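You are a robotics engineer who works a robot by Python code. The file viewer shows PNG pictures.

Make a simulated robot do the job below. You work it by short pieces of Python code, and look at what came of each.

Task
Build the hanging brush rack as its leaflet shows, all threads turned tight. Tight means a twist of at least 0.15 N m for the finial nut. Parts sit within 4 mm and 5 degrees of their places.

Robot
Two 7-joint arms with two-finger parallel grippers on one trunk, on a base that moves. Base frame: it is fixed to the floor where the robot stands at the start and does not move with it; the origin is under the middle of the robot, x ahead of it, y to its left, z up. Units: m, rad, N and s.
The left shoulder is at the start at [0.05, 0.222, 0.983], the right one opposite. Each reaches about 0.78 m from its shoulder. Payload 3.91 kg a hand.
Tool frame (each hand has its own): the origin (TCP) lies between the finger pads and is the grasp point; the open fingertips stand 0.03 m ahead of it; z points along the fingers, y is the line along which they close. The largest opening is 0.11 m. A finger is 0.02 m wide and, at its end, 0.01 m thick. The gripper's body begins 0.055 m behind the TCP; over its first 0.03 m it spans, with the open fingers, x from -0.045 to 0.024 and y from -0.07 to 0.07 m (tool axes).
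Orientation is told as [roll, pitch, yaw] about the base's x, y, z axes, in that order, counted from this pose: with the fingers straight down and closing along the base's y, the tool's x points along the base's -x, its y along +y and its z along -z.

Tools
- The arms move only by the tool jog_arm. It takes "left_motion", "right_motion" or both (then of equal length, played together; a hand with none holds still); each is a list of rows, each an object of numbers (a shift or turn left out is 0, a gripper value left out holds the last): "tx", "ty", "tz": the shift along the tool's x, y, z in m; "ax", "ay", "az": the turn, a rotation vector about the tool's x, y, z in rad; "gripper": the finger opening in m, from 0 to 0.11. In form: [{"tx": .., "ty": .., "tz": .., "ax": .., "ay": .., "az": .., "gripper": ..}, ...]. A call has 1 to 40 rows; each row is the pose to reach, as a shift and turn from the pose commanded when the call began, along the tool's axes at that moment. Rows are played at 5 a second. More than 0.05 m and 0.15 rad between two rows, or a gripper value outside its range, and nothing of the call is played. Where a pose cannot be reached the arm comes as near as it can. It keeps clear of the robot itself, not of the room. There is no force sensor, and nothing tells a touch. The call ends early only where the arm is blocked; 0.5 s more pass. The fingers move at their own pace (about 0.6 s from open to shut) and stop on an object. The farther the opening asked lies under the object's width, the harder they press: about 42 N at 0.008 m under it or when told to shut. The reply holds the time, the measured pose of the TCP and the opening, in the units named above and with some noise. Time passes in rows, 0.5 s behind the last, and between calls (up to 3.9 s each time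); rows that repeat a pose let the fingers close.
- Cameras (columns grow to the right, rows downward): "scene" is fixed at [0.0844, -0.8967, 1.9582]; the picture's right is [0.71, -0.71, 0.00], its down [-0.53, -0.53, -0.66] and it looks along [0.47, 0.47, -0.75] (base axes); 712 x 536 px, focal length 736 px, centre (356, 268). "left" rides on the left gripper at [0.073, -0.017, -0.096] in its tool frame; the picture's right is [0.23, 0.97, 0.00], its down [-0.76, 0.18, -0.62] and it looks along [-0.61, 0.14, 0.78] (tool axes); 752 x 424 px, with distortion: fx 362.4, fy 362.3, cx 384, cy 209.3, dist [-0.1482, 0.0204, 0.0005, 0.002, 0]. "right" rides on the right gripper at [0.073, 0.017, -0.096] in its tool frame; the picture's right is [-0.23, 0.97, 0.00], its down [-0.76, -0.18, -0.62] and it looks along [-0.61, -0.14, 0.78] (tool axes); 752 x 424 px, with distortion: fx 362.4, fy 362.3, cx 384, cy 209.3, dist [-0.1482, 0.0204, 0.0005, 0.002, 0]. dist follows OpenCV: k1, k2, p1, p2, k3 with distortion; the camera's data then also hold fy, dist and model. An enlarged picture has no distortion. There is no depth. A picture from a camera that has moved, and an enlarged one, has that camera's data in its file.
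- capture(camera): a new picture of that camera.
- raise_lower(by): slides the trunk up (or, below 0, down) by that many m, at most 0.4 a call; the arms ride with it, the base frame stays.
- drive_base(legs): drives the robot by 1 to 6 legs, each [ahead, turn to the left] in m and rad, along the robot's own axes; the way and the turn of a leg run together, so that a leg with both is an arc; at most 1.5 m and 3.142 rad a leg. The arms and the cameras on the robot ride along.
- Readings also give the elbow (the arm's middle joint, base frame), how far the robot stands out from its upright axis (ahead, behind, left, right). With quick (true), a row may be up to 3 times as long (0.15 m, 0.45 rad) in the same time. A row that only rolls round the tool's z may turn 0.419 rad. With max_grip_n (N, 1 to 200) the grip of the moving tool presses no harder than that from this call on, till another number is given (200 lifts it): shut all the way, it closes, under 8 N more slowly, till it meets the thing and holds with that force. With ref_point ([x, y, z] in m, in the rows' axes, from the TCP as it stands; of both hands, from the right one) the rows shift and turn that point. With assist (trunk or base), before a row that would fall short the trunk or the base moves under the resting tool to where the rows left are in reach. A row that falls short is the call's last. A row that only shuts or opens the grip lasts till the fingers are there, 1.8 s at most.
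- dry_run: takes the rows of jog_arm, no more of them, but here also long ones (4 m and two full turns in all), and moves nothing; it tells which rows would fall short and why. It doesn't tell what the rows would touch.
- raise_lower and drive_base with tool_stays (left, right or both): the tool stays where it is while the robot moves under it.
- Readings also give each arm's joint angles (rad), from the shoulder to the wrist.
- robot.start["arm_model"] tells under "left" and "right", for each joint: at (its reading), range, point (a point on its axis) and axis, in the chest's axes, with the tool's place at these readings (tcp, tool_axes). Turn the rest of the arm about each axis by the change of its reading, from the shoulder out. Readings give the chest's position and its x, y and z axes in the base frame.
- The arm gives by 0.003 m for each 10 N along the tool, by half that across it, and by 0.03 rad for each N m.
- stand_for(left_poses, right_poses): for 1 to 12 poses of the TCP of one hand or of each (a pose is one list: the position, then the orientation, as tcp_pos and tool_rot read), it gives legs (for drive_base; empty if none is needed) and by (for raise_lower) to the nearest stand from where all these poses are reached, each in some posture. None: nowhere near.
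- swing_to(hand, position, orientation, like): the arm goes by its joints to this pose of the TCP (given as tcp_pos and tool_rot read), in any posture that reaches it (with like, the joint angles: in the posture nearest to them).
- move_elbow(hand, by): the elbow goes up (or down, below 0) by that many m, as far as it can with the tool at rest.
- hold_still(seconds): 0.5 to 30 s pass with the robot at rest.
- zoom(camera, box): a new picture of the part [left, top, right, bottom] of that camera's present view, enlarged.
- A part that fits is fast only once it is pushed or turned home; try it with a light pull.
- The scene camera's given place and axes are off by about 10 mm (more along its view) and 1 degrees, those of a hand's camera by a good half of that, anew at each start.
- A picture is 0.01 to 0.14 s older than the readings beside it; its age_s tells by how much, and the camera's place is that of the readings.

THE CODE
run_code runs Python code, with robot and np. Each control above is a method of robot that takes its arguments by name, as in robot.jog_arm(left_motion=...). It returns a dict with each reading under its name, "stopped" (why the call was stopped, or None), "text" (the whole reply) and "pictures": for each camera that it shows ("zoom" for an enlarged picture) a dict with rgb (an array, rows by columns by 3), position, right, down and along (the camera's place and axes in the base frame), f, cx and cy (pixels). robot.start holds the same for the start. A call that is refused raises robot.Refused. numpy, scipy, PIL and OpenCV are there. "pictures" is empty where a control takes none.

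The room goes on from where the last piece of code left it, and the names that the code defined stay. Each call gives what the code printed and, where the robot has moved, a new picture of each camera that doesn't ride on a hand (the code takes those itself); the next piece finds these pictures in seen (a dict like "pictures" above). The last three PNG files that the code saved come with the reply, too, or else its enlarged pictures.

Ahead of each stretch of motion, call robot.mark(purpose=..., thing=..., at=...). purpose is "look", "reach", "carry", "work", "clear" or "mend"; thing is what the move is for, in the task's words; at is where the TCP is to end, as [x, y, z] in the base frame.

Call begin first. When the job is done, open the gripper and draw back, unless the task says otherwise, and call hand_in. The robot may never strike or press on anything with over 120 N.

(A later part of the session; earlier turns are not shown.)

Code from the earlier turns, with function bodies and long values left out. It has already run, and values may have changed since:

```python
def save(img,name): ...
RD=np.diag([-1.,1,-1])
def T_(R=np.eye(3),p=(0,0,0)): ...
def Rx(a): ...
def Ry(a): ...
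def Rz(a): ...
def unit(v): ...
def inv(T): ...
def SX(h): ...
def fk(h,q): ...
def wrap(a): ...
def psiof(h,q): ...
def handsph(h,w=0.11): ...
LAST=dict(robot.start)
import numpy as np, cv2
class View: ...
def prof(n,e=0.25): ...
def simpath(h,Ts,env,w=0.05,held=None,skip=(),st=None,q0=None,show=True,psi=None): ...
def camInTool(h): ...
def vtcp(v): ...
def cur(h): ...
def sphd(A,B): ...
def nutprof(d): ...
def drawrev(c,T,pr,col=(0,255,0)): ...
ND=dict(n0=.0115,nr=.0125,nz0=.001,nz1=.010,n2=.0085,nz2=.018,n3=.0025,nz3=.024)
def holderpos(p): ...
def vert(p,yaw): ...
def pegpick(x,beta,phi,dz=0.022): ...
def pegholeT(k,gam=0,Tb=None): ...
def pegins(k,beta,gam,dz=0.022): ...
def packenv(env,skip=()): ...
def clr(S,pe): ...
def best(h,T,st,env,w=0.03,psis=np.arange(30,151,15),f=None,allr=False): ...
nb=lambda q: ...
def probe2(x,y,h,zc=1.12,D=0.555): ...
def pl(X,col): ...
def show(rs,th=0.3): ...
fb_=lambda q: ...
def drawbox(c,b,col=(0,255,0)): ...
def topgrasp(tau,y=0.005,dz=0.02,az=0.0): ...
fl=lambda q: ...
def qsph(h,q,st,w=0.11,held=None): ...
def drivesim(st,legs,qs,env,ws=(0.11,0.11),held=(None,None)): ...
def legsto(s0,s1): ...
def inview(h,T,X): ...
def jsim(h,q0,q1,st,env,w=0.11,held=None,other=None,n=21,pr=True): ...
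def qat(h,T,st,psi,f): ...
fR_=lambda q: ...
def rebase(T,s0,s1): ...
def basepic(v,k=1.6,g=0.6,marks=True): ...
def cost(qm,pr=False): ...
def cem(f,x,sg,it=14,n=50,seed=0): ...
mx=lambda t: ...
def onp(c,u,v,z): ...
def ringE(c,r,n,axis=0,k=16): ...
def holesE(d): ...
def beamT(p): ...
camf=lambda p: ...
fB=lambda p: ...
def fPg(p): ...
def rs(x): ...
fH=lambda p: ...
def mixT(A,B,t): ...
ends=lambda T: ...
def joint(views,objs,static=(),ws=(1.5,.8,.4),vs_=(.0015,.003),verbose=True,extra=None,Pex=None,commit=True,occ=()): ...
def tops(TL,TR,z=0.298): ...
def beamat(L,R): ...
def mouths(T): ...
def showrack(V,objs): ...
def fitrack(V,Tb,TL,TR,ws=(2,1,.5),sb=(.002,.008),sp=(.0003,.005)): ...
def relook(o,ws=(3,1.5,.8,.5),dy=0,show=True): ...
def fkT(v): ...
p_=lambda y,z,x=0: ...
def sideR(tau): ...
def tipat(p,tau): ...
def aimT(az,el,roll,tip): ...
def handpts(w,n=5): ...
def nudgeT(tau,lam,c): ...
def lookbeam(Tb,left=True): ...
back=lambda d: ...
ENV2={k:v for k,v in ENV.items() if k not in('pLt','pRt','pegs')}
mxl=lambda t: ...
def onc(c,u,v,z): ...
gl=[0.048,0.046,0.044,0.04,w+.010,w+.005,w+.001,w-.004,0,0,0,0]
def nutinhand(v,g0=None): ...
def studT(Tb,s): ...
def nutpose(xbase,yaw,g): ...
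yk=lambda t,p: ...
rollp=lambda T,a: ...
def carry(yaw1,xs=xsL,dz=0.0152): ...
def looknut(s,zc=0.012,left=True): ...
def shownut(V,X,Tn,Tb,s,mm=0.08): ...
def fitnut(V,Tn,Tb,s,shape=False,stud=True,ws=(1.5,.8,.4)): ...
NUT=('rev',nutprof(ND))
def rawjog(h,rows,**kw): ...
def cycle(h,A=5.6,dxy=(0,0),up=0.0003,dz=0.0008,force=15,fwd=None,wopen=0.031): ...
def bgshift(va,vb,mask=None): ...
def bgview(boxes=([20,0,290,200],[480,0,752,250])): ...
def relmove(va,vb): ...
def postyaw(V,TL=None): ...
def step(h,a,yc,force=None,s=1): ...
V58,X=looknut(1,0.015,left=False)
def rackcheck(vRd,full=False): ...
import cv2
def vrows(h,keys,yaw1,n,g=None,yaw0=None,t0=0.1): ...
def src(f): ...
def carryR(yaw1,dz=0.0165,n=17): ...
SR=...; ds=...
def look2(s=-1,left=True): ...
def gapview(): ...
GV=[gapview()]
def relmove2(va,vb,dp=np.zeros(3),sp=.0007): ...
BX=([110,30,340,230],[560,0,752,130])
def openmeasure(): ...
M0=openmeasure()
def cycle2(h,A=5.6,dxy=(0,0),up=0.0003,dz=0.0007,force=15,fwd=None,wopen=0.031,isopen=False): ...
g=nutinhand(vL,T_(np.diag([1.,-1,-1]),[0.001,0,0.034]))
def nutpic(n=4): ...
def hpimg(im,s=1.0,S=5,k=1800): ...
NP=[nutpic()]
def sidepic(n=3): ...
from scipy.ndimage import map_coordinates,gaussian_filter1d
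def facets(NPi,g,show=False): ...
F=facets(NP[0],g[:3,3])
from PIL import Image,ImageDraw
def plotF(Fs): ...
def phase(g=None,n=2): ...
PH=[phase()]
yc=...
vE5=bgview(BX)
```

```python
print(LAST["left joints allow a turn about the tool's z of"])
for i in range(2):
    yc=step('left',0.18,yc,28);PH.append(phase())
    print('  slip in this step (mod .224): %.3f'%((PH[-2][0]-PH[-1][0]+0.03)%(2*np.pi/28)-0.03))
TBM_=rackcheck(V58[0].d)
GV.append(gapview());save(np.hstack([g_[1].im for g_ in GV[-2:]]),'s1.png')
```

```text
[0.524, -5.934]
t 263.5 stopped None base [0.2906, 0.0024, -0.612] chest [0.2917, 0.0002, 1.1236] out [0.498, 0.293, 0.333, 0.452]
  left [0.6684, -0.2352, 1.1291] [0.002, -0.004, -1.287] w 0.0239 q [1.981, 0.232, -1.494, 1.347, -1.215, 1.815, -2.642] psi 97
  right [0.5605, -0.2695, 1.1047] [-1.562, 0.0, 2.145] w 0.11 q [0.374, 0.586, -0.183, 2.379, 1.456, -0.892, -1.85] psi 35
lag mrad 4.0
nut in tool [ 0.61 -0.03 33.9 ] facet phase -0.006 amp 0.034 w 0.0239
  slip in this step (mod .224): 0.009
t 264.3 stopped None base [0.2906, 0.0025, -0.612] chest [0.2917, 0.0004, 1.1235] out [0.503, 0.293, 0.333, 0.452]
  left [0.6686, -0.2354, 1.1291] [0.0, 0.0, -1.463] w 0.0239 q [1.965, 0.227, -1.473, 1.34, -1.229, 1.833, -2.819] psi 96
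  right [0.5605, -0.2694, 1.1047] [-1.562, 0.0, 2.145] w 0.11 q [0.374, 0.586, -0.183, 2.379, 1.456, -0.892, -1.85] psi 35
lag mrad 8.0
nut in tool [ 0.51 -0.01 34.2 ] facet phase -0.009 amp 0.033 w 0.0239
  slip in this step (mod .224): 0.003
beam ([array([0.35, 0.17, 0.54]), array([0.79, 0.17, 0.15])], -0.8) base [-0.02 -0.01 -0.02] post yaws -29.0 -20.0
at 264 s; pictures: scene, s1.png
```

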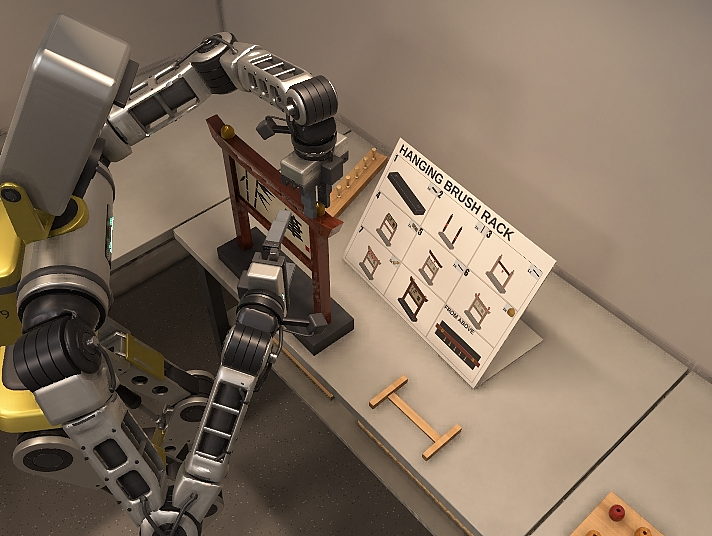

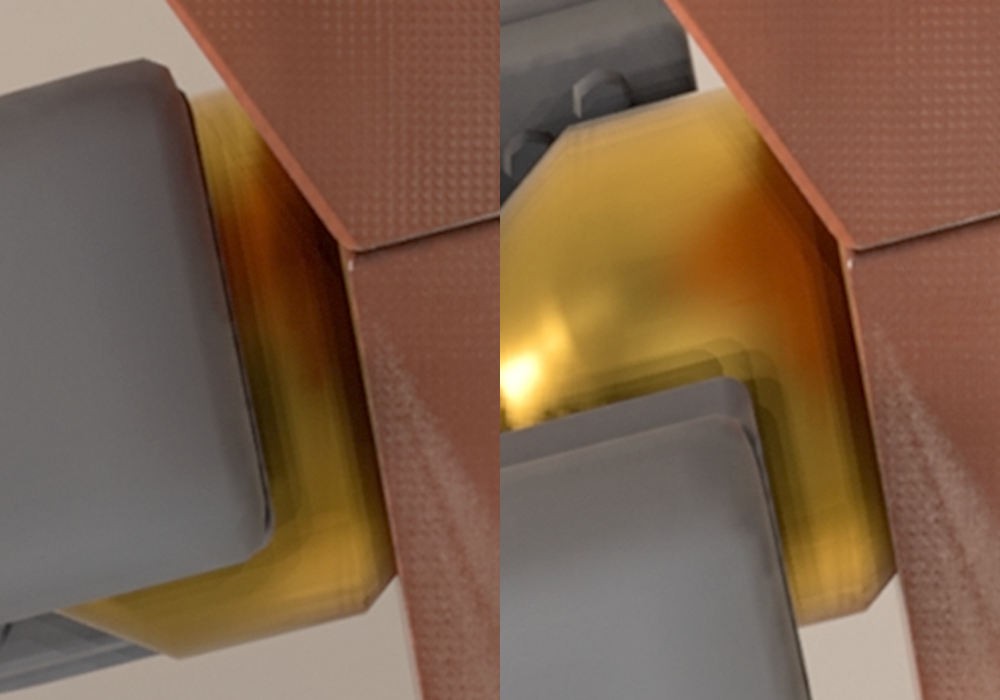

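```python
FP=2*np.pi/28
def slip(exp=0):
    s=(PH[-2][0]+exp-PH[-1][0]+0.03)%FP-0.03;print('  slip (mod .224): %.3f'%s);return s
def turn(a,force=None):
    global yc
    n=int(np.ceil(abs(a)/0.35));r=rawjog('left',[dict(az=a*k/n) for k in range(1,n+1)],**({'max_grip_n':force} if force else {}));yc-=a
    print('lag mrad',round(float(wrap(LAST['left_tool_rot'][2]-yc))*1e3,1))
r=cycle2('left',A=3.6,fwd=1.01,up=0.0002,dz=0.0001,force=16);yc+=3.6-1.01
print('lag',wrap(LAST['left_tool_rot'][2]-yc))
PH.append(phase());slip(3.6)
TBM_=rackcheck(V58[0].d)
GV.append(gapview());save(np.hstack([g_[1].im for g_ in GV[-2:]]),'s1.png');plotF([p[1] for p in PH[-2:]])
```

```text
t 268.9 stopped None base [0.2906, 0.0025, -0.612] chest [0.2918, 0.0005, 1.1232] out [0.503, 0.293, 0.334, 0.452]
  left [0.6687, -0.2348, 1.1291] [-0.005, 0.001, 1.117] w 0.0237 q [2.185, 0.216, -1.799, 1.346, -0.974, 1.632, -0.339] psi 116
  right [0.5605, -0.2693, 1.1048] [-1.562, 0.0, 2.145] w 0.11 q [0.375, 0.586, -0.183, 2.379, 1.456, -0.892, -1.848] psi 35
lag -0.0019999999999997797
nut in tool [ 0.81 -0.07 34.12] facet phase -0.104 amp 0.020 w 0.0237
  slip (mod .224): 0.105
beam ([array([0.17, 0.07, 0.48]), array([0.73, 0.07, 0.15])], -1.2) base [-0.02 -0.01  0.14] post yaws -28.0 -19.0
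at 269 s; pictures: scene, s1.png, s0.png
```

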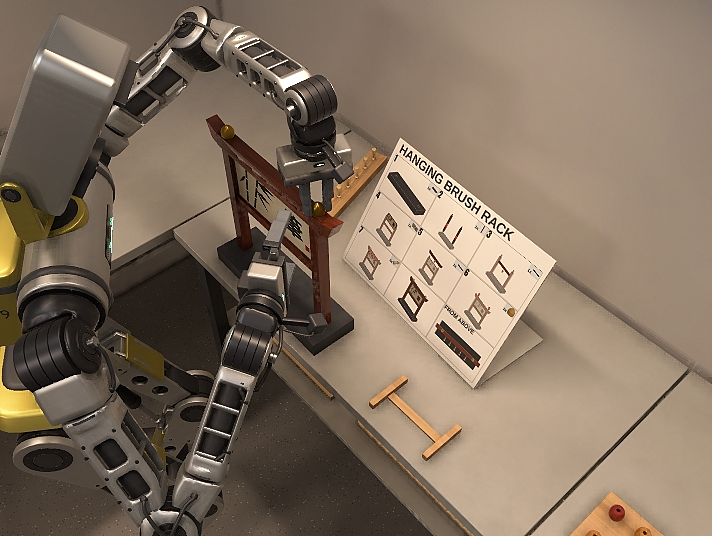

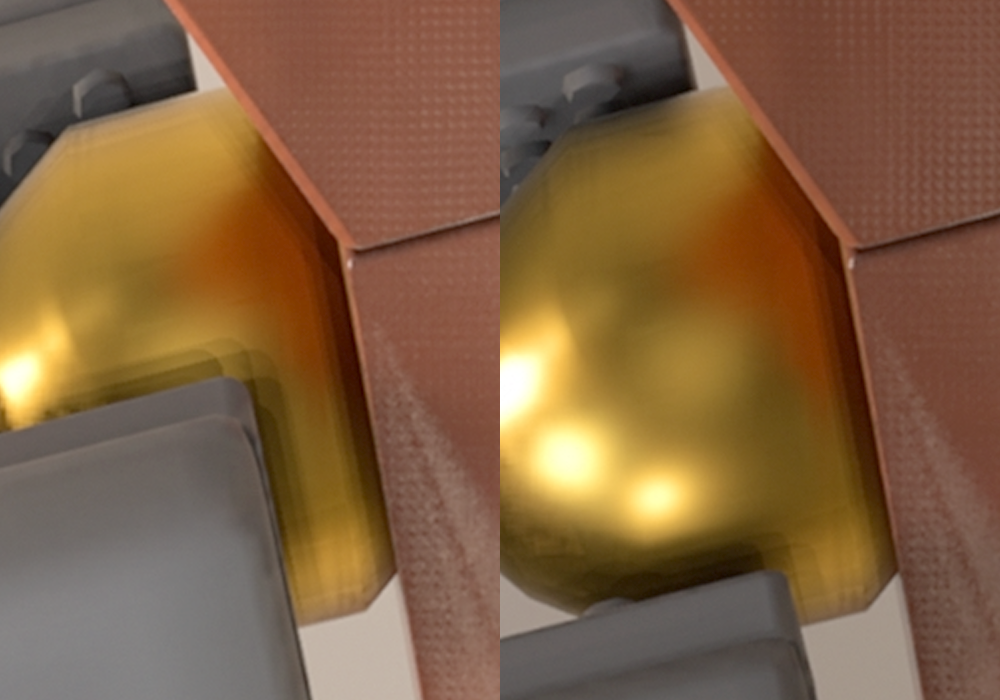

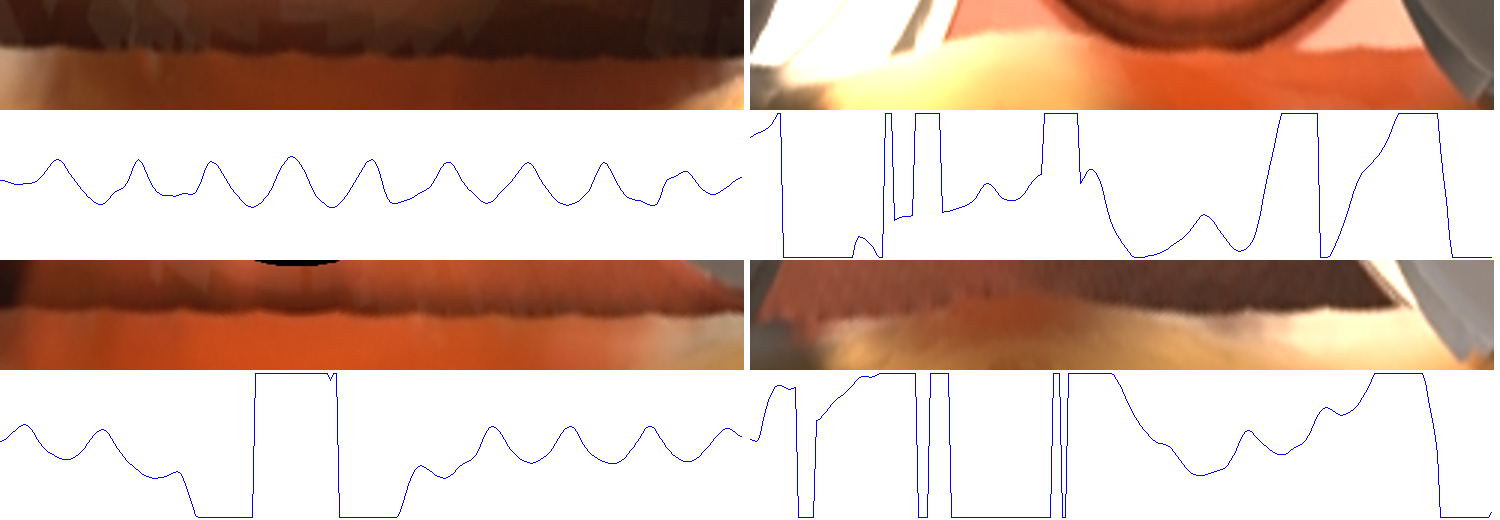

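```python
def nutpic(n=2):
    ims=[robot.zoom(camera='left',box=[336,112,461,183])['pictures']['zoom'] for i in range(n)]
    return np.mean([i['rgb'].astype(np.float32) for i in ims],0),ims[0]
del facets.Tz
PH.append(phase())
turn(0.337,36);PH.append(phase());slip()
TBM_=rackcheck(V58[0].d)
plotF([p[1] for p in PH[-2:]])
```

```text
nut in tool [ 0.79 -0.07 34.14] facet phase -0.104 amp 0.027 w 0.0237
t 269.5 stopped None base [0.2906, 0.0025, -0.612] chest [0.2918, 0.0004, 1.1232] out [0.503, 0.293, 0.334, 0.452]
  left [0.6687, -0.2348, 1.1291] [-0.003, 0.0, 0.787] w 0.0233 q [2.149, 0.225, -1.742, 1.346, -1.019, 1.663, -0.646] psi 112
  right [0.5605, -0.2693, 1.1047] [-1.562, 0.0, 2.145] w 0.11 q [0.375, 0.586, -0.183, 2.379, 1.456, -0.892, -1.848] psi 35
lag mrad 5.0
nut in tool [ 0.73 -0.09 34.22] facet phase -0.100 amp 0.024 w 0.0233
  slip (mod .224): -0.004
beam ([array([ 0.12, -0.02,  0.63]), array([ 0.52, -0.02,  0.24])], -0.8) base [-0.02 -0.    0.12] post yaws -30.0 -20.0
at 270 s; pictures: scene, s0.png
```

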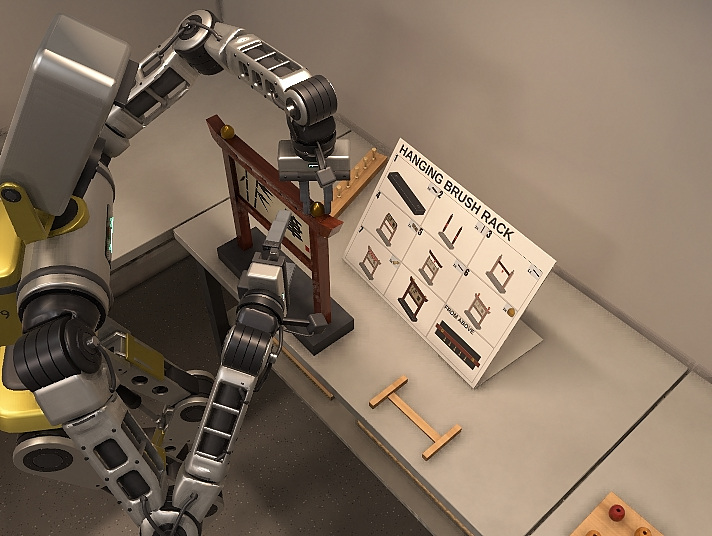

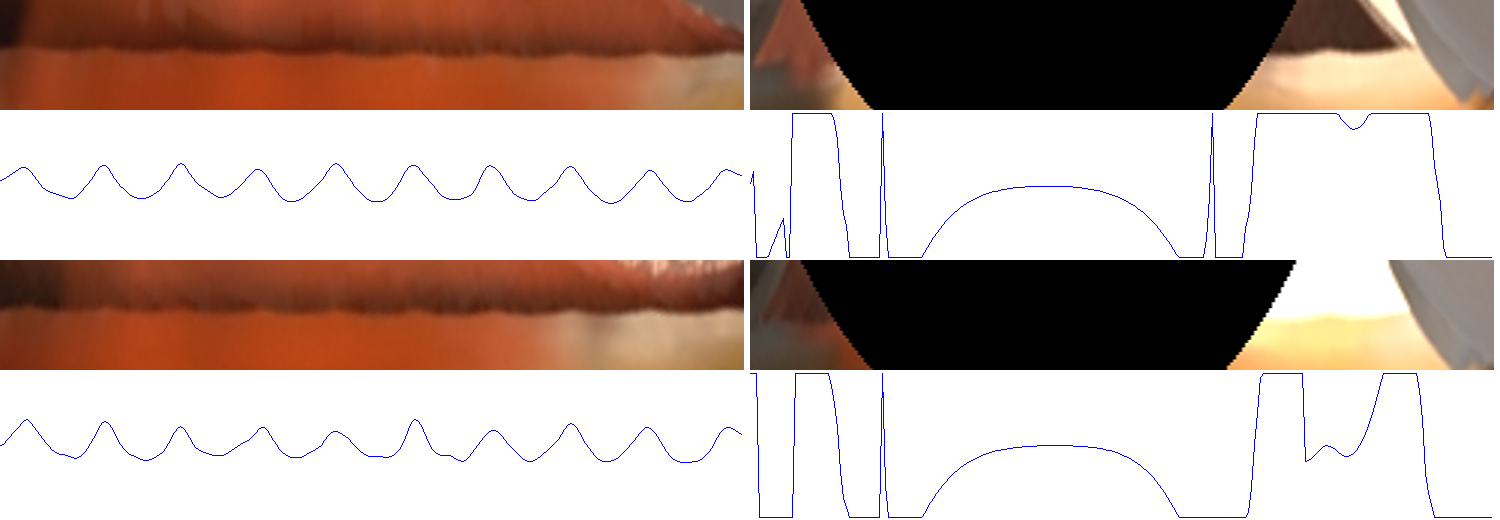

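```python
turn(0.337,36);PH.append(phase());s=slip()
TBM_=rackcheck(V58[0].d)
GV.append(gapview());save(np.hstack([g_[1].im for g_ in GV[-3:]]),'s1.png')
```

```text
t 270.1 stopped None base [0.2906, 0.0024, -0.612] chest [0.2918, 0.0002, 1.1237] out [0.504, 0.293, 0.335, 0.452]
  left [0.6683, -0.2347, 1.1291] [-0.007, -0.002, 0.452] w 0.0233 q [2.126, 0.23, -1.707, 1.351, -1.047, 1.682, -0.967] psi 110
  right [0.5605, -0.2695, 1.1046] [-1.562, 0.0, 2.145] w 0.11 q [0.374, 0.586, -0.183, 2.379, 1.456, -0.89, -1.852] psi 35
lag mrad 7.0
nut in tool [ 0.73 -0.   34.34] facet phase -0.107 amp 0.026 w 0.0233
  slip (mod .224): 0.007
beam ([array([-0.1 ,  0.26,  0.48]), array([0.22, 0.26, 0.  ])], -1.3) base [-0.02 -0.    0.09] post yaws -30.0 -22.0
at 270 s; pictures: scene, s1.png
```

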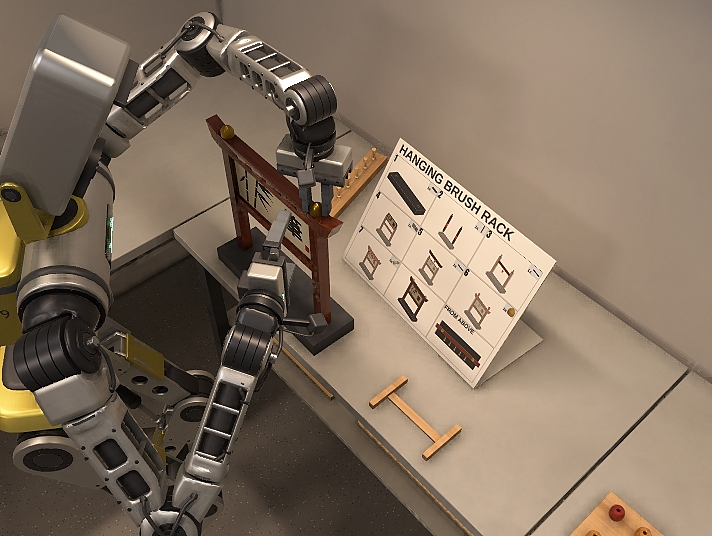

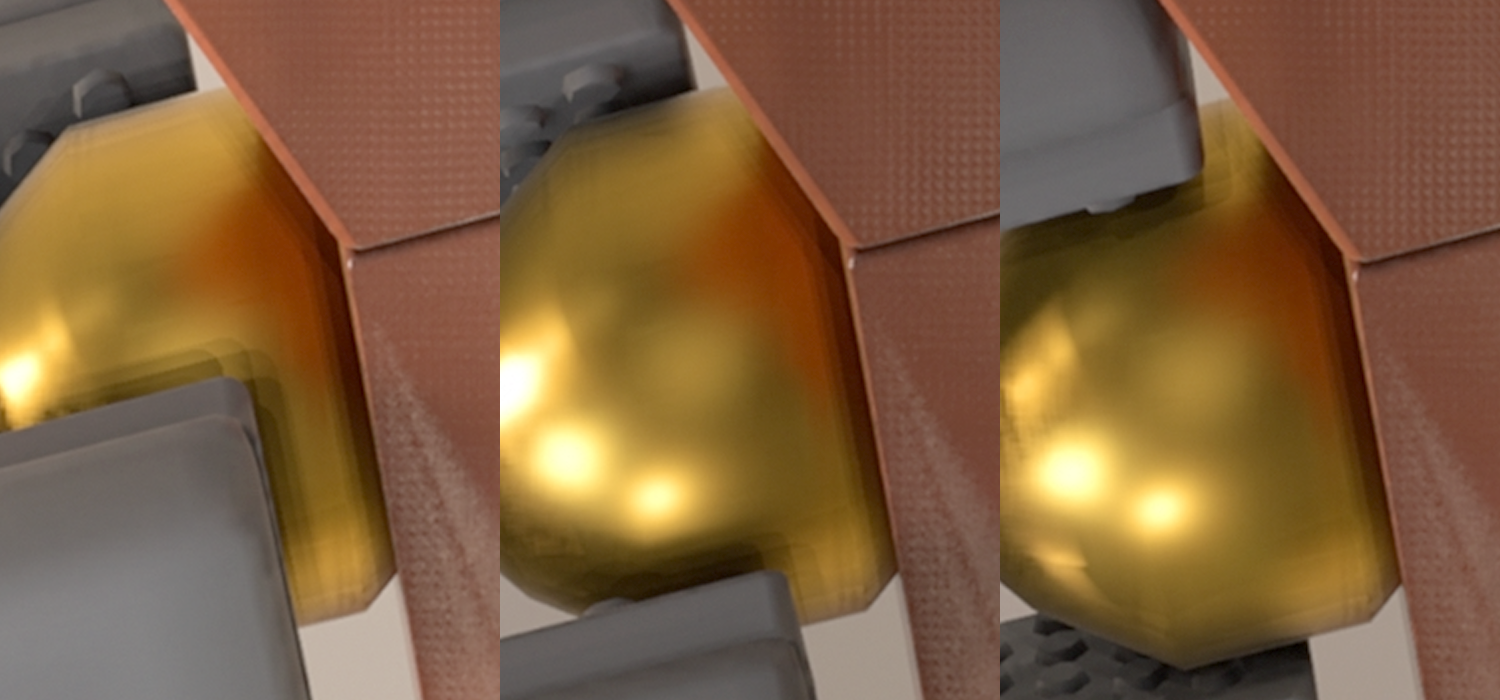

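```python
def edgeline(im,p0,p1,hw=9):
    p0=np.array(p0,float);p1=np.array(p1,float);t=(p1-p0)/np.linalg.norm(p1-p0);n=np.array([t[1],-t[0]]);s=np.linspace(0,1,25)[:,None]*(p1-p0)+p0;k=np.linspace(-hw,hw,4*hw+1)
    U=s[:,None]+k[None,:,None]*n;I=map_coordinates(im[...,2].astype(float),[U[...,1],U[...,0]],order=1).mean(0);G=np.abs(gaussian_filter1d(I,2,order=1))**2;j=G.argmax();w=G[max(0,j-5):j+6];return (k[max(0,j-5):j+6]*w).sum()/w.sum()
def patchshift(a,b,box):
    x0,y0,x1,y1=box;A=cv2.cvtColor(a,cv2.COLOR_RGB2GRAY).astype(np.float32);B=cv2.cvtColor(b,cv2.COLOR_RGB2GRAY).astype(np.float32)
    r=cv2.matchTemplate(B,A[y0:y1,x0:x1],cv2.TM_CCOEFF_NORMED);j,i=np.unravel_index(r.argmax(),r.shape)
    dx=0.5*(r[j,i-1]-r[j,i+1])/(r[j,i-1]-2*r[j,i]+r[j,i+1]);dy=0.5*(r[j-1,i]-r[j+1,i])/(r[j-1,i]-2*r[j,i]+r[j+1,i]);return np.array([i+dx-x0,j+dy-y0])
ref=GV[-2][1].im
for i,(v,c) in enumerate(GV):
    d=patchshift(ref,c.im,(345,200,450,300))
    dz0={0:-62,1:-46,2:-46,3:-34,4:-34,5:-20,6:-5}.get(i,0);dd=d+dz0*np.array([0.975,-0.22])
    eb=edgeline(c.im,d+[404,620],d+[413,675]);ec=edgeline(c.im,dd+[372,602],dd+[388,581]);es=edgeline(c.im,dd+[335,616],dd+[360,610],6)
    # chamfer normal & side normal -> nut shift along the axis
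    def nrm(p0,p1):t=np.subtract(p1,p0)/np.linalg.norm(np.subtract(p1,p0));return np.array([t[1],-t[0]])
    sh_=np.linalg.solve(np.array([nrm([372,602],[388,581]),nrm([335,616],[360,610])]),[ec,es])+dd-d
    print(i,d.round(1),'beam edge %.2f'%eb,'nut down mm %.3f side %.2f'%((sh_@[0.975,-0.22]-eb)*0.05,sh_@[0.22,0.975]*0.05))
```

```text
0 [ 1.9 28.1] beam edge 6.29 nut down mm -3.439 side -0.23
1 [-4.7 22.2] beam edge 6.38 nut down mm -2.681 side -0.06
2 [-2.4 -5.4] beam edge 6.20 nut down mm -2.709 side 0.06
3 [ 4.9 26.1] beam edge 6.33 nut down mm -1.967 side -0.05
4 [-3.3 -6.7] beam edge 5.81 nut down mm -2.011 side 0.15
5 [-3.1  4.4] beam edge 5.84 nut down mm -1.310 side -0.07
6 [-1.7 -2.4] beam edge 5.35 nut down mm -0.618 side 0.07
7 [-0.   2.2] beam edge 5.30 nut down mm -0.338 side 0.09
8 [-1.3  1. ] beam edge 5.73 nut down mm -0.286 side 0.08
9 [0. 0.] beam edge 5.09 nut down mm -0.273 side 0.10
10 [ 3.6 13.6] beam edge 5.16 nut down mm -0.242 side -0.02
at 270 s; pictures: none, as the robot has not moved
```

```python
BX2=([0,0,300,230],[480,0,752,270])
def ease(f=3):
    va=bgview(BX2);ra=dict(LAST)
    r=rawjog('left',[dict(gripper=0.0)],max_grip_n=f)
    vb=bgview(BX2);print('reading yaw change',round(float(wrap(LAST['left_tool_rot'][2]-ra['left_tool_rot'][2]))*1e3,1));relmove2(va,vb);return va,vb
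save(robot.capture(camera='left')['pictures']['left']['rgb'],'l.png')
E0=ease()
PH.append(phase());s=slip()
save(robot.capture(camera='left')['pictures']['left']['rgb'],'l.png')
```

```text
t 270.8 stopped None base [0.2906, 0.0025, -0.612] chest [0.2918, 0.0004, 1.1237] out [0.504, 0.293, 0.334, 0.452]
  left [0.6685, -0.2348, 1.1291] [-0.007, -0.002, 0.447] w 0.0241 q [2.124, 0.229, -1.707, 1.349, -1.049, 1.682, -0.976] psi 110
  right [0.5605, -0.2693, 1.1046] [-1.562, 0.0, 2.145] w 0.11 q [0.374, 0.586, -0.183, 2.379, 1.456, -0.89, -1.852] psi 35
reading yaw change -5.0
moved mm [ 0.03 -0.58  0.18] turned mrad [  0.33  -0.41 -14.49] sd 0.09 n 413 221
nut in tool [ 0.8   0.02 34.32] facet phase 0.108 amp 0.026 w 0.0241
  slip (mod .224): 0.009
at 271 s; pictures: scene, l.png
```

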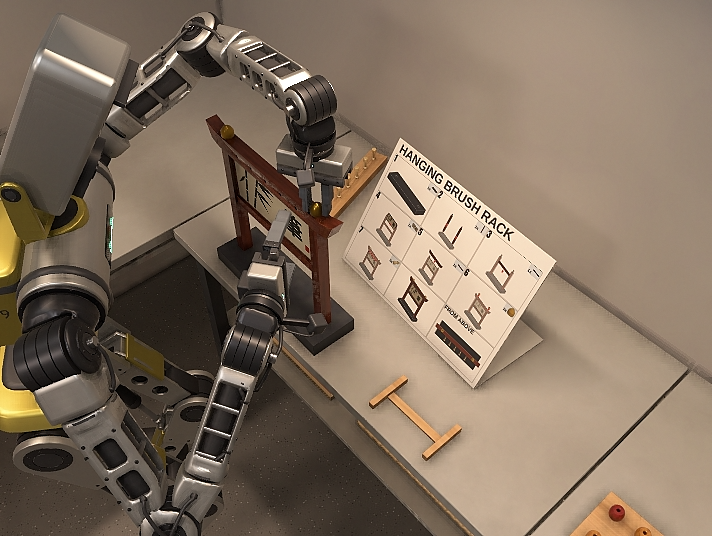

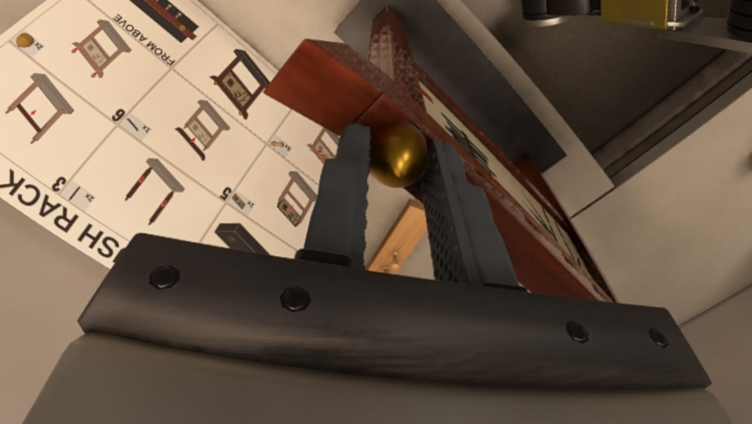

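```python
p0=cur('left')[:3,3];pL=np.array([0.6945,0.0345,1.094+0.0335+0.006])
yc=0.445
rows,Ts=vrows('left',[p0+[0,0,0.036],p0+[0.002,0.025,0.052],pL+[-0.002,-0.03,0.047],pL+[0,0,0.030],pL],3.3,14,g=[0.034]*3+[0.037]*11,yaw0=yc,t0=0.12)
# finish the roll before the last rows down
ys=yc+(3.3-yc)*np.r_[0,0.02,prof(10),1,1]
for r_,y,T in zip(rows,ys,Ts):r_['az']=-(y-yc);T[:3,:3]=Rz(y)@RD
for r_,T in zip(rows,Ts):print(T[:3,3].round(4),round(r_['az'],2))
env={k:v for k,v in ENV2.items() if k not in('nut1','nL','nR')}
_=simpath('left',Ts,env,w=0.037)
SR=handsph('right');SR[:,:3]=SR[:,:3]@cur('right')[:3,:3].T+cur('right')[:3,3]
ds=[]
for T in Ts:
    S=handsph('left',0.037);S[:,:3]=S[:,:3]@T[:3,:3].T+T[:3,3];ds.append(sphd(S,SR))
print(np.round(ds,3))
print(robot.dry_run(left_motion=[{k:float(v) for k,v in d.items()} for d in rows])['text'][:400])
```

```text
[ 0.668 -0.235  1.138] -0.0
[ 0.668 -0.235  1.156] -0.06
[ 0.669 -0.224  1.177] -0.12
[ 0.672 -0.194  1.181] -0.38
[ 0.675 -0.164  1.181] -0.73
[ 0.678 -0.133  1.181] -1.08
[ 0.682 -0.103  1.181] -1.43
[ 0.685 -0.073  1.181] -1.78
[ 0.688 -0.043  1.181] -2.12
[ 0.691 -0.012  1.181] -2.47
[0.693 0.018 1.177] -2.73
[0.695 0.035 1.16 ] -2.86
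[0.695 0.035 1.142] -2.86
[0.695 0.035 1.133] -2.86
Traceback (most recent call last):
  File "code219", line 9, in <module>
    _=simpath('left',Ts,env,w=0.037)
  File "code19", line 39, in simpath
    p0=psiof(h,q) if psi is None else np.radians(psi)
       ~~~~~^^^^^
ValueError: matmul: Input operand 1 has a mismatch in its core dimension 0, with gufunc signature (n?,k),(k,m?)->(n?,m?) (size 2 is different from 3)
at 271 s; pictures: none, as the robot has not moved
```

```python
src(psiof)
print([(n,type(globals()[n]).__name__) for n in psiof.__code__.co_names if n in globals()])
import types
def names(code):
    s=set(code.co_names)
    for c in code.co_consts:
        if isinstance(c,types.CodeType):s|=names(c)
    return s
recent={'F','PH','NP','SP','im','br','GV','ref','dd','dz0','eb','ec','es','nrm','sh_','d','c','v','i','s','g','FP','slip','turn','phase','ease','E0','M0','M1','A','M','ys','pL','ds','S','SR','T','y','rows','Ts','env','z','z2','hp','x','x1','n','p0','out','held','V','X','o','Xs','cs','L0','yaw0','y1','BX','BX2','rd3','rd4','f','m','edgeline','patchshift','facets','plotF','hpimg','nutpic','sidepic','look2','src','gapview','vrows','names','recent','Tn','Tn0','vs','va','vb','r_','r'}
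import dis
for k,f_ in list(globals().items()):
    fs=[f_] if isinstance(f_,types.FunctionType) else [m_ for m_ in vars(f_).values() if isinstance(m_,types.FunctionType)] if isinstance(f_,type) and k in('View','Crop') else []
    for ff in fs:
        if not ff.__code__.co_filename.startswith('code'):continue
        if int(ff.__code__.co_filename[4:])>=184:continue
        def gl(code):
            s_={i_.argval for i_ in dis.get_instructions(code) if i_.opname=='LOAD_GLOBAL'}
            for c_ in code.co_consts:
                if isinstance(c_,types.CodeType):s_|=gl(c_)
            return s_
        u_=gl(ff.__code__)&recent
        if u_:print(k,ff.__name__,u_)
```

```text
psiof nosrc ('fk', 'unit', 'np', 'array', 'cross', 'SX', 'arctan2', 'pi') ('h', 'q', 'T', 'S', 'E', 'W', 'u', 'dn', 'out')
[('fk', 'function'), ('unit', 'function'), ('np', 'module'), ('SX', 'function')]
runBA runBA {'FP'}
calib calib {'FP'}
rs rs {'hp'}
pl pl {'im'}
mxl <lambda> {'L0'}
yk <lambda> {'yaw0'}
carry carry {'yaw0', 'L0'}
at 271 s; pictures: none, as the robot has not moved
```

```python
import traceback
try: psiof('left',np.array(LAST['left_joint angles']))
except Exception as e:
    tb=e.__traceback__
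    while tb: print(tb.tb_frame.f_code.co_name,tb.tb_frame.f_code.co_filename,tb.tb_lineno);tb=tb.tb_next
print(unit.__code__.co_filename,fk.__code__.co_filename,SX.__code__.co_filename,psiof.__code__.co_filename)
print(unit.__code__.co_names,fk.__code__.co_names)
```

```text
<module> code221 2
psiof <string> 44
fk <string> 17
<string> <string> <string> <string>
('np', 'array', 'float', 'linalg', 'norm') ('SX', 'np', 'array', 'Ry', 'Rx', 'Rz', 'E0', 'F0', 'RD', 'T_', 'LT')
at 271 s; pictures: none, as the robot has not moved
```

```python
EZ0=E0
def gl(code):
    s_={i_.argval for i_ in dis.get_instructions(code) if i_.opname=='LOAD_GLOBAL'}
    for c_ in code.co_consts:
        if isinstance(c_,types.CodeType):s_|=gl(c_)
    return s_
G={}
for k,f_ in list(globals().items()):
    if isinstance(f_,types.FunctionType) and f_.__code__.co_filename=='<string>':
        for n_ in gl(f_.__code__):
            if n_ in globals() and not callable(globals()[n_]) and not isinstance(globals()[n_],types.ModuleType):G.setdefault(n_,[]).append(k)
for n_,ks in G.items():print(n_,ks[:4],str(globals()[n_])[:70].replace('\n',' '))
print(' '.join(str(i_.argrepr) for i_ in dis.get_instructions(fk) if i_.argrepr))
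print(robot.start['arm_model']['left'])
```

```text
F0 ['fk', 'ikall'] [-0.02   0.    -0.288]
LT ['fk', 'ikall', 'armsph'] 0.19
E0 ['fk', 'ikall'] (<View object at 0x7fce2a071450>, <View object at 0x7fce2a070750>)
RD ['fk', 'ikall'] [[-1.  0.  0.]  [ 0.  1.  0.]  [ 0.  0. -1.]]
RNG ['ikall'] [[-1.152  2.967]  [-0.401  2.566]  [-2.566  2.566]  [ 0.035  2.513]  [
CORR ['camInTool'] {'scene': array([-0.002,  0.007, -0.008,  0.004,  0.008,  0.004]), 'le
MOUNT ['camInTool'] {'left': array([[ 0.228, -0.762, -0.606,  0.071],        [ 0.974,  0.1
VIS ['efit', 'revE'] [True]
SX + NULL h s np array 0.05 0.2222 s * 0 S Ry + NULL q 0 Rx + NULL s, q 1 * @ Rz + NULL s, q 2 * @ R3, S R3 E0 @ + E, R3 Ry + NULL q 3 @ R4, E R4 F0 @ + W R4 Rz + NULL s, q 4 * @ Ry + NULL q 5 @ Rz + NULL s, q 6 * @ RD @ R T_ + NULL R, W R None None 2 LT * + S, E W
{'at': [2.17398, 0.4852, -1.59296, 1.30359, -1.10305, 1.94901, -2.23646], 'range': [[-1.15192, 2.96706], [-0.40143, 2.56563], [-2.56563, 2.56563], [0.03491, 2.51327], [-2.86234, 2.86234], [-2.00713, 2.00713], [-3.00197, 3.00197]], 'point': [[0.05, 0.1578, 0.0], [0.05, 0.2222, 0.0], [0.115, 0.2639, 0.0448], [0.2747, 0.3433, 0.1543], [0.3397, 0.2897, 0.1967], [0.4522, 0.1468, 0.2692], [0.4523, 0.1468, 0.2142]], 'axis': [[0.0, -1.0, 0.0], [-0.5673, 0.0, 0.8235], [-0.7285, -0.4664, -0.5018], [0.5586, 0.0197, -0.8292], [-0.5748, 0.7299, -0.37], [0.7856, 0.6188, 0.0001], [-0.0006, 0.0005, 1.0]], 'slides': [False, False, False, False, False, False, False], 'tcp': [0.4523, 0.1467, 0.0792], 'tool_axes': [[-1.0, -0.0015, -0.0006], [-0.0015, 1.0, -0.0005], [0.0006, -0.0005, -1.0]]}
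at 271 s; pictures: none, as the robot has not moved
```

```python
am=robot.start['arm_model']['left'];qa=np.array(am['at']);s_=SX('left')
E0=np.round((Ry(-qa[0])@Rx(s_*qa[1])@Rz(s_*qa[2])).T@(np.array(am['point'][3])-[0.05,0.2222,0]),4);print(E0)
best_=None
for sg in([1,1,1],[-1,1,1],[1,-1,1],[1,1,-1],[-1,-1,1],[-1,1,-1],[1,-1,-1],[-1,-1,-1]):
    e_=(Ry(sg[0]*qa[0])@Rx(sg[1]*qa[1])@Rz(sg[2]*qa[2])).T@(np.array(am['point'][3])-[0.05,0.2222,0]);E0=e_
    err=np.linalg.norm(fk('left',qa)[0][:3,3]-am['tcp']);print(sg,e_.round(4),round(err,4))
    if best_ is None or err<best_[0]:best_=(err,e_)
E0=np.round(best_[1],3);print(E0, fk('left',qa)[0][:3,3],am['tcp'])
print(fk('left',np.array([1.721,0.855,-2.133,1.279,-1.33,1.178,1.182]))[0][:3,3],'was 0.515 0.362 -0.276')
_=simpath('left',Ts,env,w=0.037)
SR=handsph('right');SR[:,:3]=SR[:,:3]@cur('right')[:3,:3].T+cur('right')[:3,3]
dsl=[]
for T in Ts:
    S=handsph('left',0.037);S[:,:3]=S[:,:3]@T[:3,:3].T+T[:3,3];dsl.append(sphd(S,SR))
print(np.round(dsl,3))
print(robot.dry_run(left_motion=[{k:float(v) for k,v in d.items()} for d in rows])['text'][:400])
```

```text
[ 0.02   0.    -0.298]
[1, 1, 1] [-0.147 -0.258  0.03 ] 0.4489
[-1, 1, 1] [ 0.02   0.    -0.298] 0.0001
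[1, -1, 1] [-0.056 -0.256  0.143] 0.5149
[1, 1, -1] [0.158 0.251 0.03 ] 0.4351
[-1, -1, 1] [-0.234 -0.006 -0.185] 0.2782
[-1, 1, -1] [-0.02   0.001 -0.298] 0.04
[1, -1, -1] [0.067 0.253 0.143] 0.5101
[-1, -1, -1] [ 0.234 -0.005 -0.185] 0.2422
[ 0.02   0.    -0.298] [0.453 0.147 0.079] [0.4523, 0.1467, 0.0792]
[ 0.515  0.363 -0.276] was 0.515 0.362 -0.276
  left 0 [ 0.668 -0.235  1.138] [ 2.14  0.23 -1.7   1.33 -1.04  1.7  -0.98] psi110 m0.30 (0.0002, 'beR', 39) 
  left 2 [ 0.669 -0.224  1.177] [ 2.2   0.23 -1.68  1.27 -0.99  1.78 -0.89] psi110 m0.22 (0.0405, 'beR', 39) 
  left 4 [ 0.675 -0.164  1.181] [ 2.32  0.42 -1.78  1.5  -0.9   1.74 -0.29] psi113 m0.27 (0.0576, 'beam', 39) 
  left 6 [ 0.682 -0.103  1.181] [ 2.48  0.59 -1.93  1.69 -0.82  1.69  0.35] psi116 m0.32 (0.0574, 'beam', 33) 
  left 8 [ 0.688 -0.043  1.181] [ 2.67  0.74 -2.11  1.83 -0.77  1.68  0.95] psi116 m0.29 (0.0567, 'beam', 33) 
  left 10 [0.693 0.018 1.177] [ 2.85  0.9  -2.25  1.94 -0.78  1.72  1.49] psi110 m0.12 (0.0411, 'beL', 39) 
  left 11 [0.694 0.034 1.16 ] [ 2.85  0.98 -2.26  2.02 -0.83  1.73  1.62] psi105 m0.12 (0.0223, 'beL', 39) 
  left 12 [0.694 0.034 1.142] [ 2.83  1.01 -2.28  2.06 -0.86  1.7   1.64] psi105 m0.13 (0.0046, 'beL', 39) 
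  left 13 [0.694 0.034 1.134] [ 2.83  1.02 -2.29  2.09 -0.88  1.68  1.64] psi105 m0.14 (-0.0043, 'beL', 39) 
[0.056 0.068 0.077 0.092 0.109 0.127 0.148 0.168 0.193 0.216 0.238 0.247 0.244 0.242]
every row is in reach
at 271 s; pictures: scene
```

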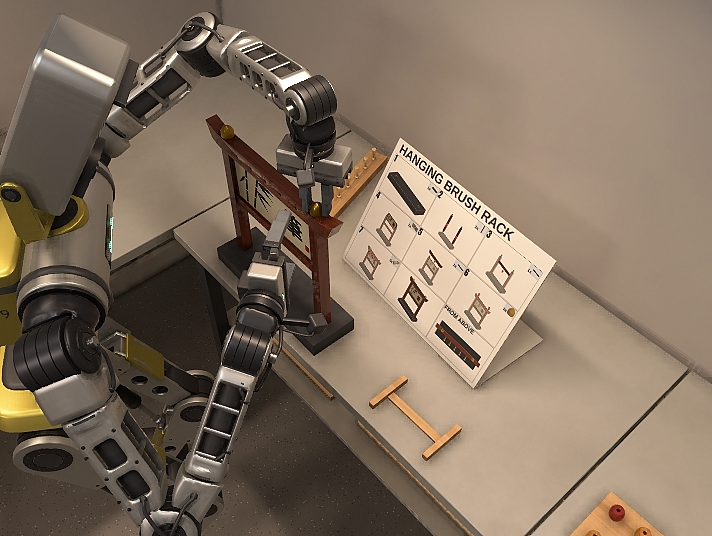

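```python
robot.mark(purpose="reach",thing="finial nut",at=[0.6945,0.0345,1.129])
r=rawjog('left',[dict(gripper=0.033)]+rows+[rows[-1]],quick=True,max_grip_n=22);yc=3.3
def nutoff(z0=0.034):
    vL=View('left').cover([300,30,500,240],4)
    T=vtcp(vL);o=joint([vL],{'n':(T@T_(np.diag([1.,-1,-1]),[0.,0,z0]),NUT,([.003,.003,.001],[.003,.003,1e-4]))},[],ws=(4,2,1,.5),vs_=None,verbose=False);g=(inv(T)@o['n'])[:3,3]
    c=vL.at(o['n'][:3,3]+[0,0,.012],0.12,(600,600),0.7);drawrev(c,o['n'],nutprof(ND));save(c.im,'s0.png');print('nut in tool',(g*1e3).round(2));return g
gL=nutoff(LAST['left_tcp_pos'][2]-1.094)
```

```text
t 274.4 stopped None base [0.2906, 0.0025, -0.612] chest [0.2916, 0.0006, 1.1238] out [0.426, 0.293, 0.544, 0.452]
  left [0.6946, 0.0352, 1.1342] [0.0, 0.0, -2.986] w 0.037 q [2.67, 1.065, -2.101, 2.079, -0.925, 1.747, 1.695] psi 100
  right [0.5605, -0.2692, 1.1048] [-1.562, 0.0, 2.145] w 0.11 q [0.372, 0.586, -0.183, 2.379, 1.456, -0.89, -1.852] psi 35
nut in tool [-0.35  0.41 39.36]
at 274 s; pictures: scene, s0.png
```

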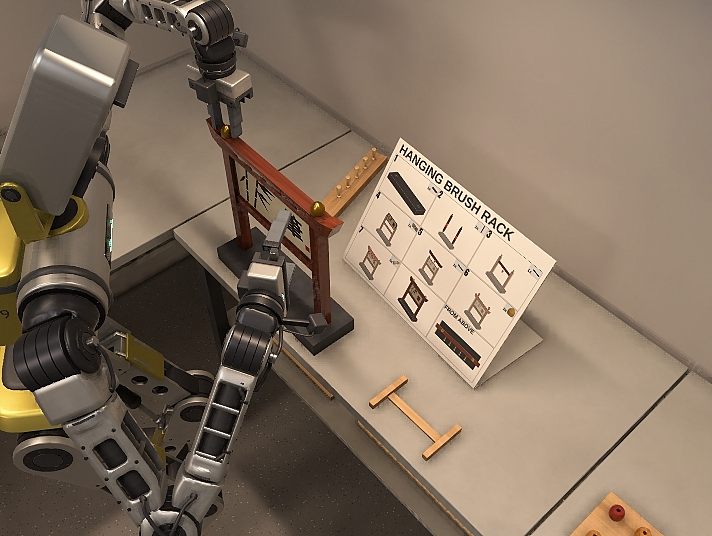

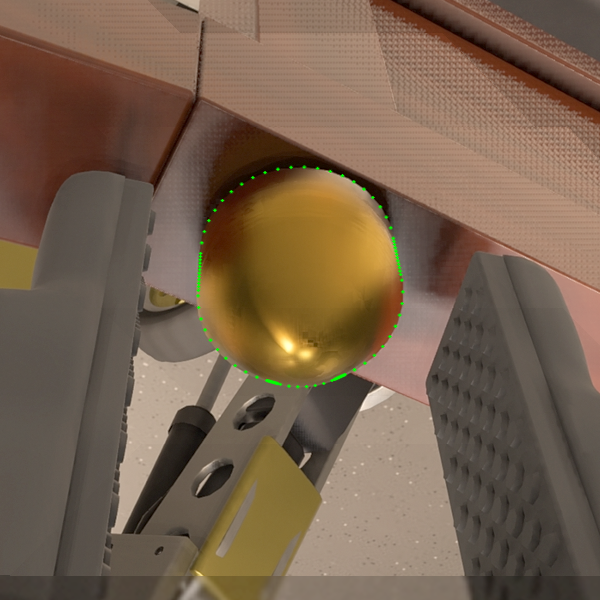

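```python
robot.mark(purpose="work",thing="finial nut",at=[0.6945,0.0345,1.129])
r=rawjog('left',[dict(tx=-0.0005,ty=0.0003,tz=0.003,gripper=0.032),dict(tx=-0.0007,ty=0.0004,tz=0.005,gripper=0.028),dict(tx=-0.0007,ty=0.0004,tz=0.005,gripper=0.0)],max_grip_n=22)
PH=[phase()]
turn(1.01,22);PH.append(phase());s=slip()
TBM_=rackcheck(V58[0].d)
plotF([p[1] for p in PH[-2:]])
```

```text
t 275.6 stopped None base [0.2906, 0.0025, -0.612] chest [0.2916, 0.0005, 1.1237] out [0.426, 0.293, 0.545, 0.452]
  left [0.6945, 0.0336, 1.1289] [-0.001, 0.0, -2.986] w 0.024 q [2.663, 1.068, -2.105, 2.093, -0.934, 1.737, 1.702] psi 100
  right [0.5605, -0.2693, 1.1047] [-1.562, 0.0, 2.145] w 0.11 q [0.372, 0.586, -0.183, 2.379, 1.456, -0.89, -1.852] psi 35
nut in tool [ 0.39  0.04 34.17] facet phase 0.038 amp 0.027 w 0.024
t 276.6 stopped None base [0.2906, 0.0025, -0.612] chest [0.2922, 0.0011, 1.1237] out [0.426, 0.293, 0.546, 0.452]
  left [0.6946, 0.0338, 1.1291] [0.0, -0.001, 2.296] w 0.024 q [2.532, 1.098, -1.944, 2.091, -0.963, 1.796, 0.742] psi 95
  right [0.5605, -0.2693, 1.1048] [-1.562, 0.0, 2.145] w 0.11 q [0.375, 0.586, -0.183, 2.379, 1.456, -0.892, -1.848] psi 35
lag mrad 6.0
nut in tool [ 0.71 -0.13 33.97] facet phase 0.085 amp 0.021 w 0.024
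  slip (mod .224): 0.177
beam ([array([ 0.31, -0.15,  0.73]), array([ 0.65, -0.15,  0.19])], -1.7) base [-0.04 -0.01 -0.17] post yaws -28.0 -18.0
at 277 s; pictures: scene, s0.png
```

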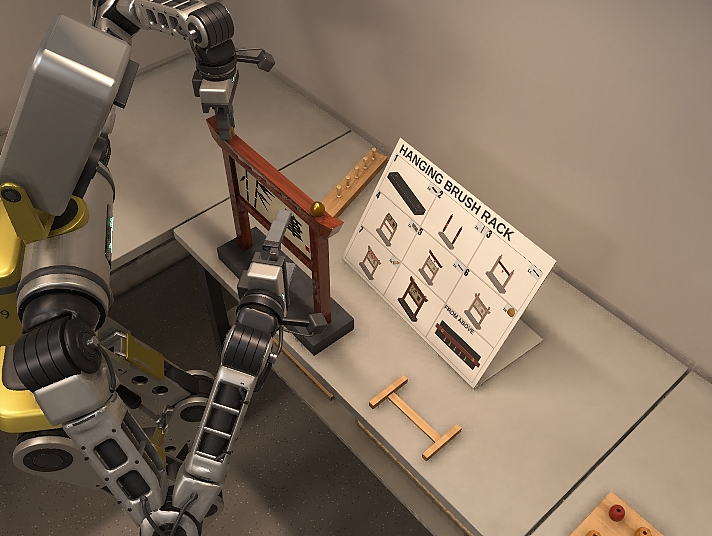

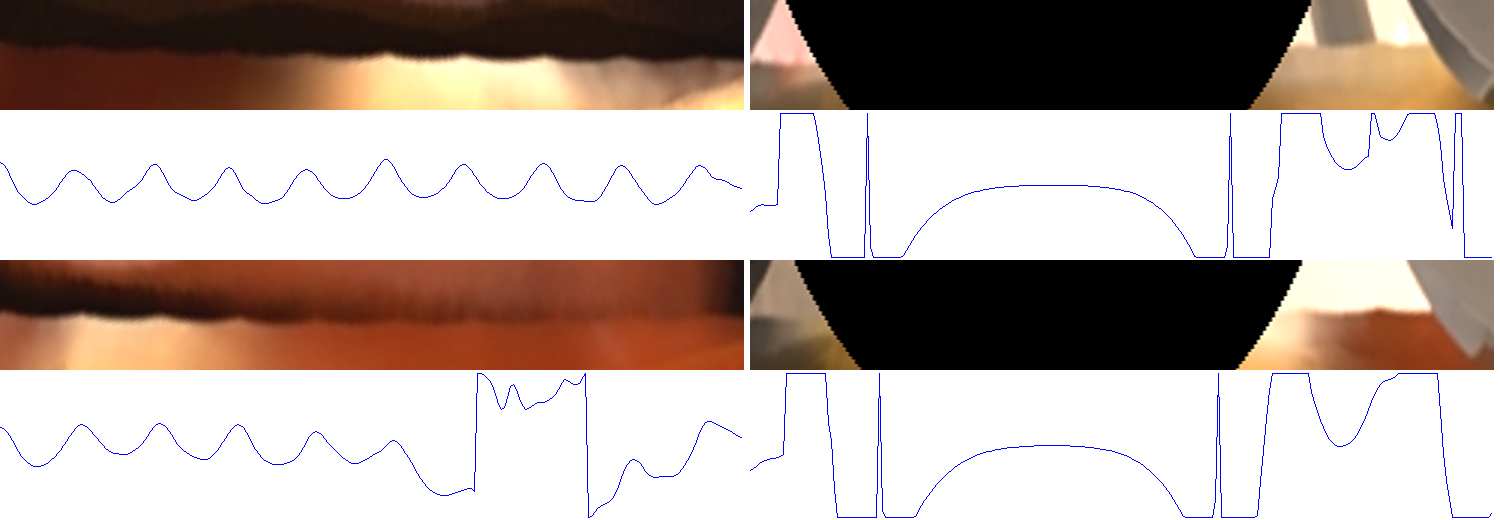

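```python
from scipy.ndimage import median_filter,maximum_filter1d
def phaseF(F):
    a,e,I=F[0];bad=maximum_filter1d((np.abs(np.gradient(e))>0.02)|(np.abs(e-np.median(e))>0.25),15)
    w=(~bad).astype(float);Am=np.stack([np.cos(28*a),np.sin(28*a)]+[a**k for k in range(6)],1)
    for it in range(4):
        c=np.linalg.lstsq(Am*w[:,None],e*w,rcond=None)[0];w=(~bad)/np.sqrt(1+((e-Am@c)/0.015)**2)
    return np.arctan2(c[1],c[0])/28,np.hypot(*c[:2]),(~bad).mean()
def phase(n=2):
    vL=View('left').cover([300,60,500,240],4)
    T=vtcp(vL);o=joint([vL],{'n':(T@T_(np.diag([1.,-1,-1]),[0.0005,0,0.034]),NUT,([.002,.0001,.001],[.003,.003,1e-4]))},[],ws=(2,1,.5),vs_=None,verbose=False);g=(inv(T)@o['n'])[:3,3];g[1]=0
    P=nutpic(n);F=facets(P,g);ph,am_,fr=phaseF(F);print('nut in tool',(g*1e3).round(2),'facet phase %.3f amp %.3f good %.2f'%(ph,am_,fr));return ph,F,P
print([np.round(phaseF(p[1]),3) for p in PH])
PH.append(phase())
turn(1.01,22);PH.append(phase());s=slip()
TBM_=rackcheck(V58[0].d)
plotF([p[1] for p in PH[-2:]])
```

```text
[array([0.04 , 0.027, 1.   ]), array([0.062, 0.027, 0.871])]
nut in tool [ 0.51  0.   34.28] facet phase 0.058 amp 0.028 good 0.81
t 277.6 stopped None base [0.2906, 0.0025, -0.612] chest [0.2918, 0.0014, 1.1253] out [0.426, 0.293, 0.547, 0.452]
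  left [0.6945, 0.0351, 1.1298] [0.0, 0.001, 1.281] w 0.0241 q [2.44, 1.117, -1.84, 2.093, -0.984, 1.831, -0.25] psi 92
  right [0.5604, -0.2693, 1.1046] [-1.562, 0.0, 2.145] w 0.11 q [0.368, 0.586, -0.183, 2.379, 1.456, -0.89, -1.855] psi 35
lag mrad 1.0
nut in tool [ 1.25  0.   34.17] facet phase -0.037 amp 0.028 good 0.96
  slip (mod .224): 0.096
beam ([array([ 0.21, -0.1 ,  0.81]), array([ 0.64, -0.1 ,  0.18])], -1.3) base [-0.04 -0.01 -0.19] post yaws -29.0 -18.0
at 278 s; pictures: scene, s0.png
```

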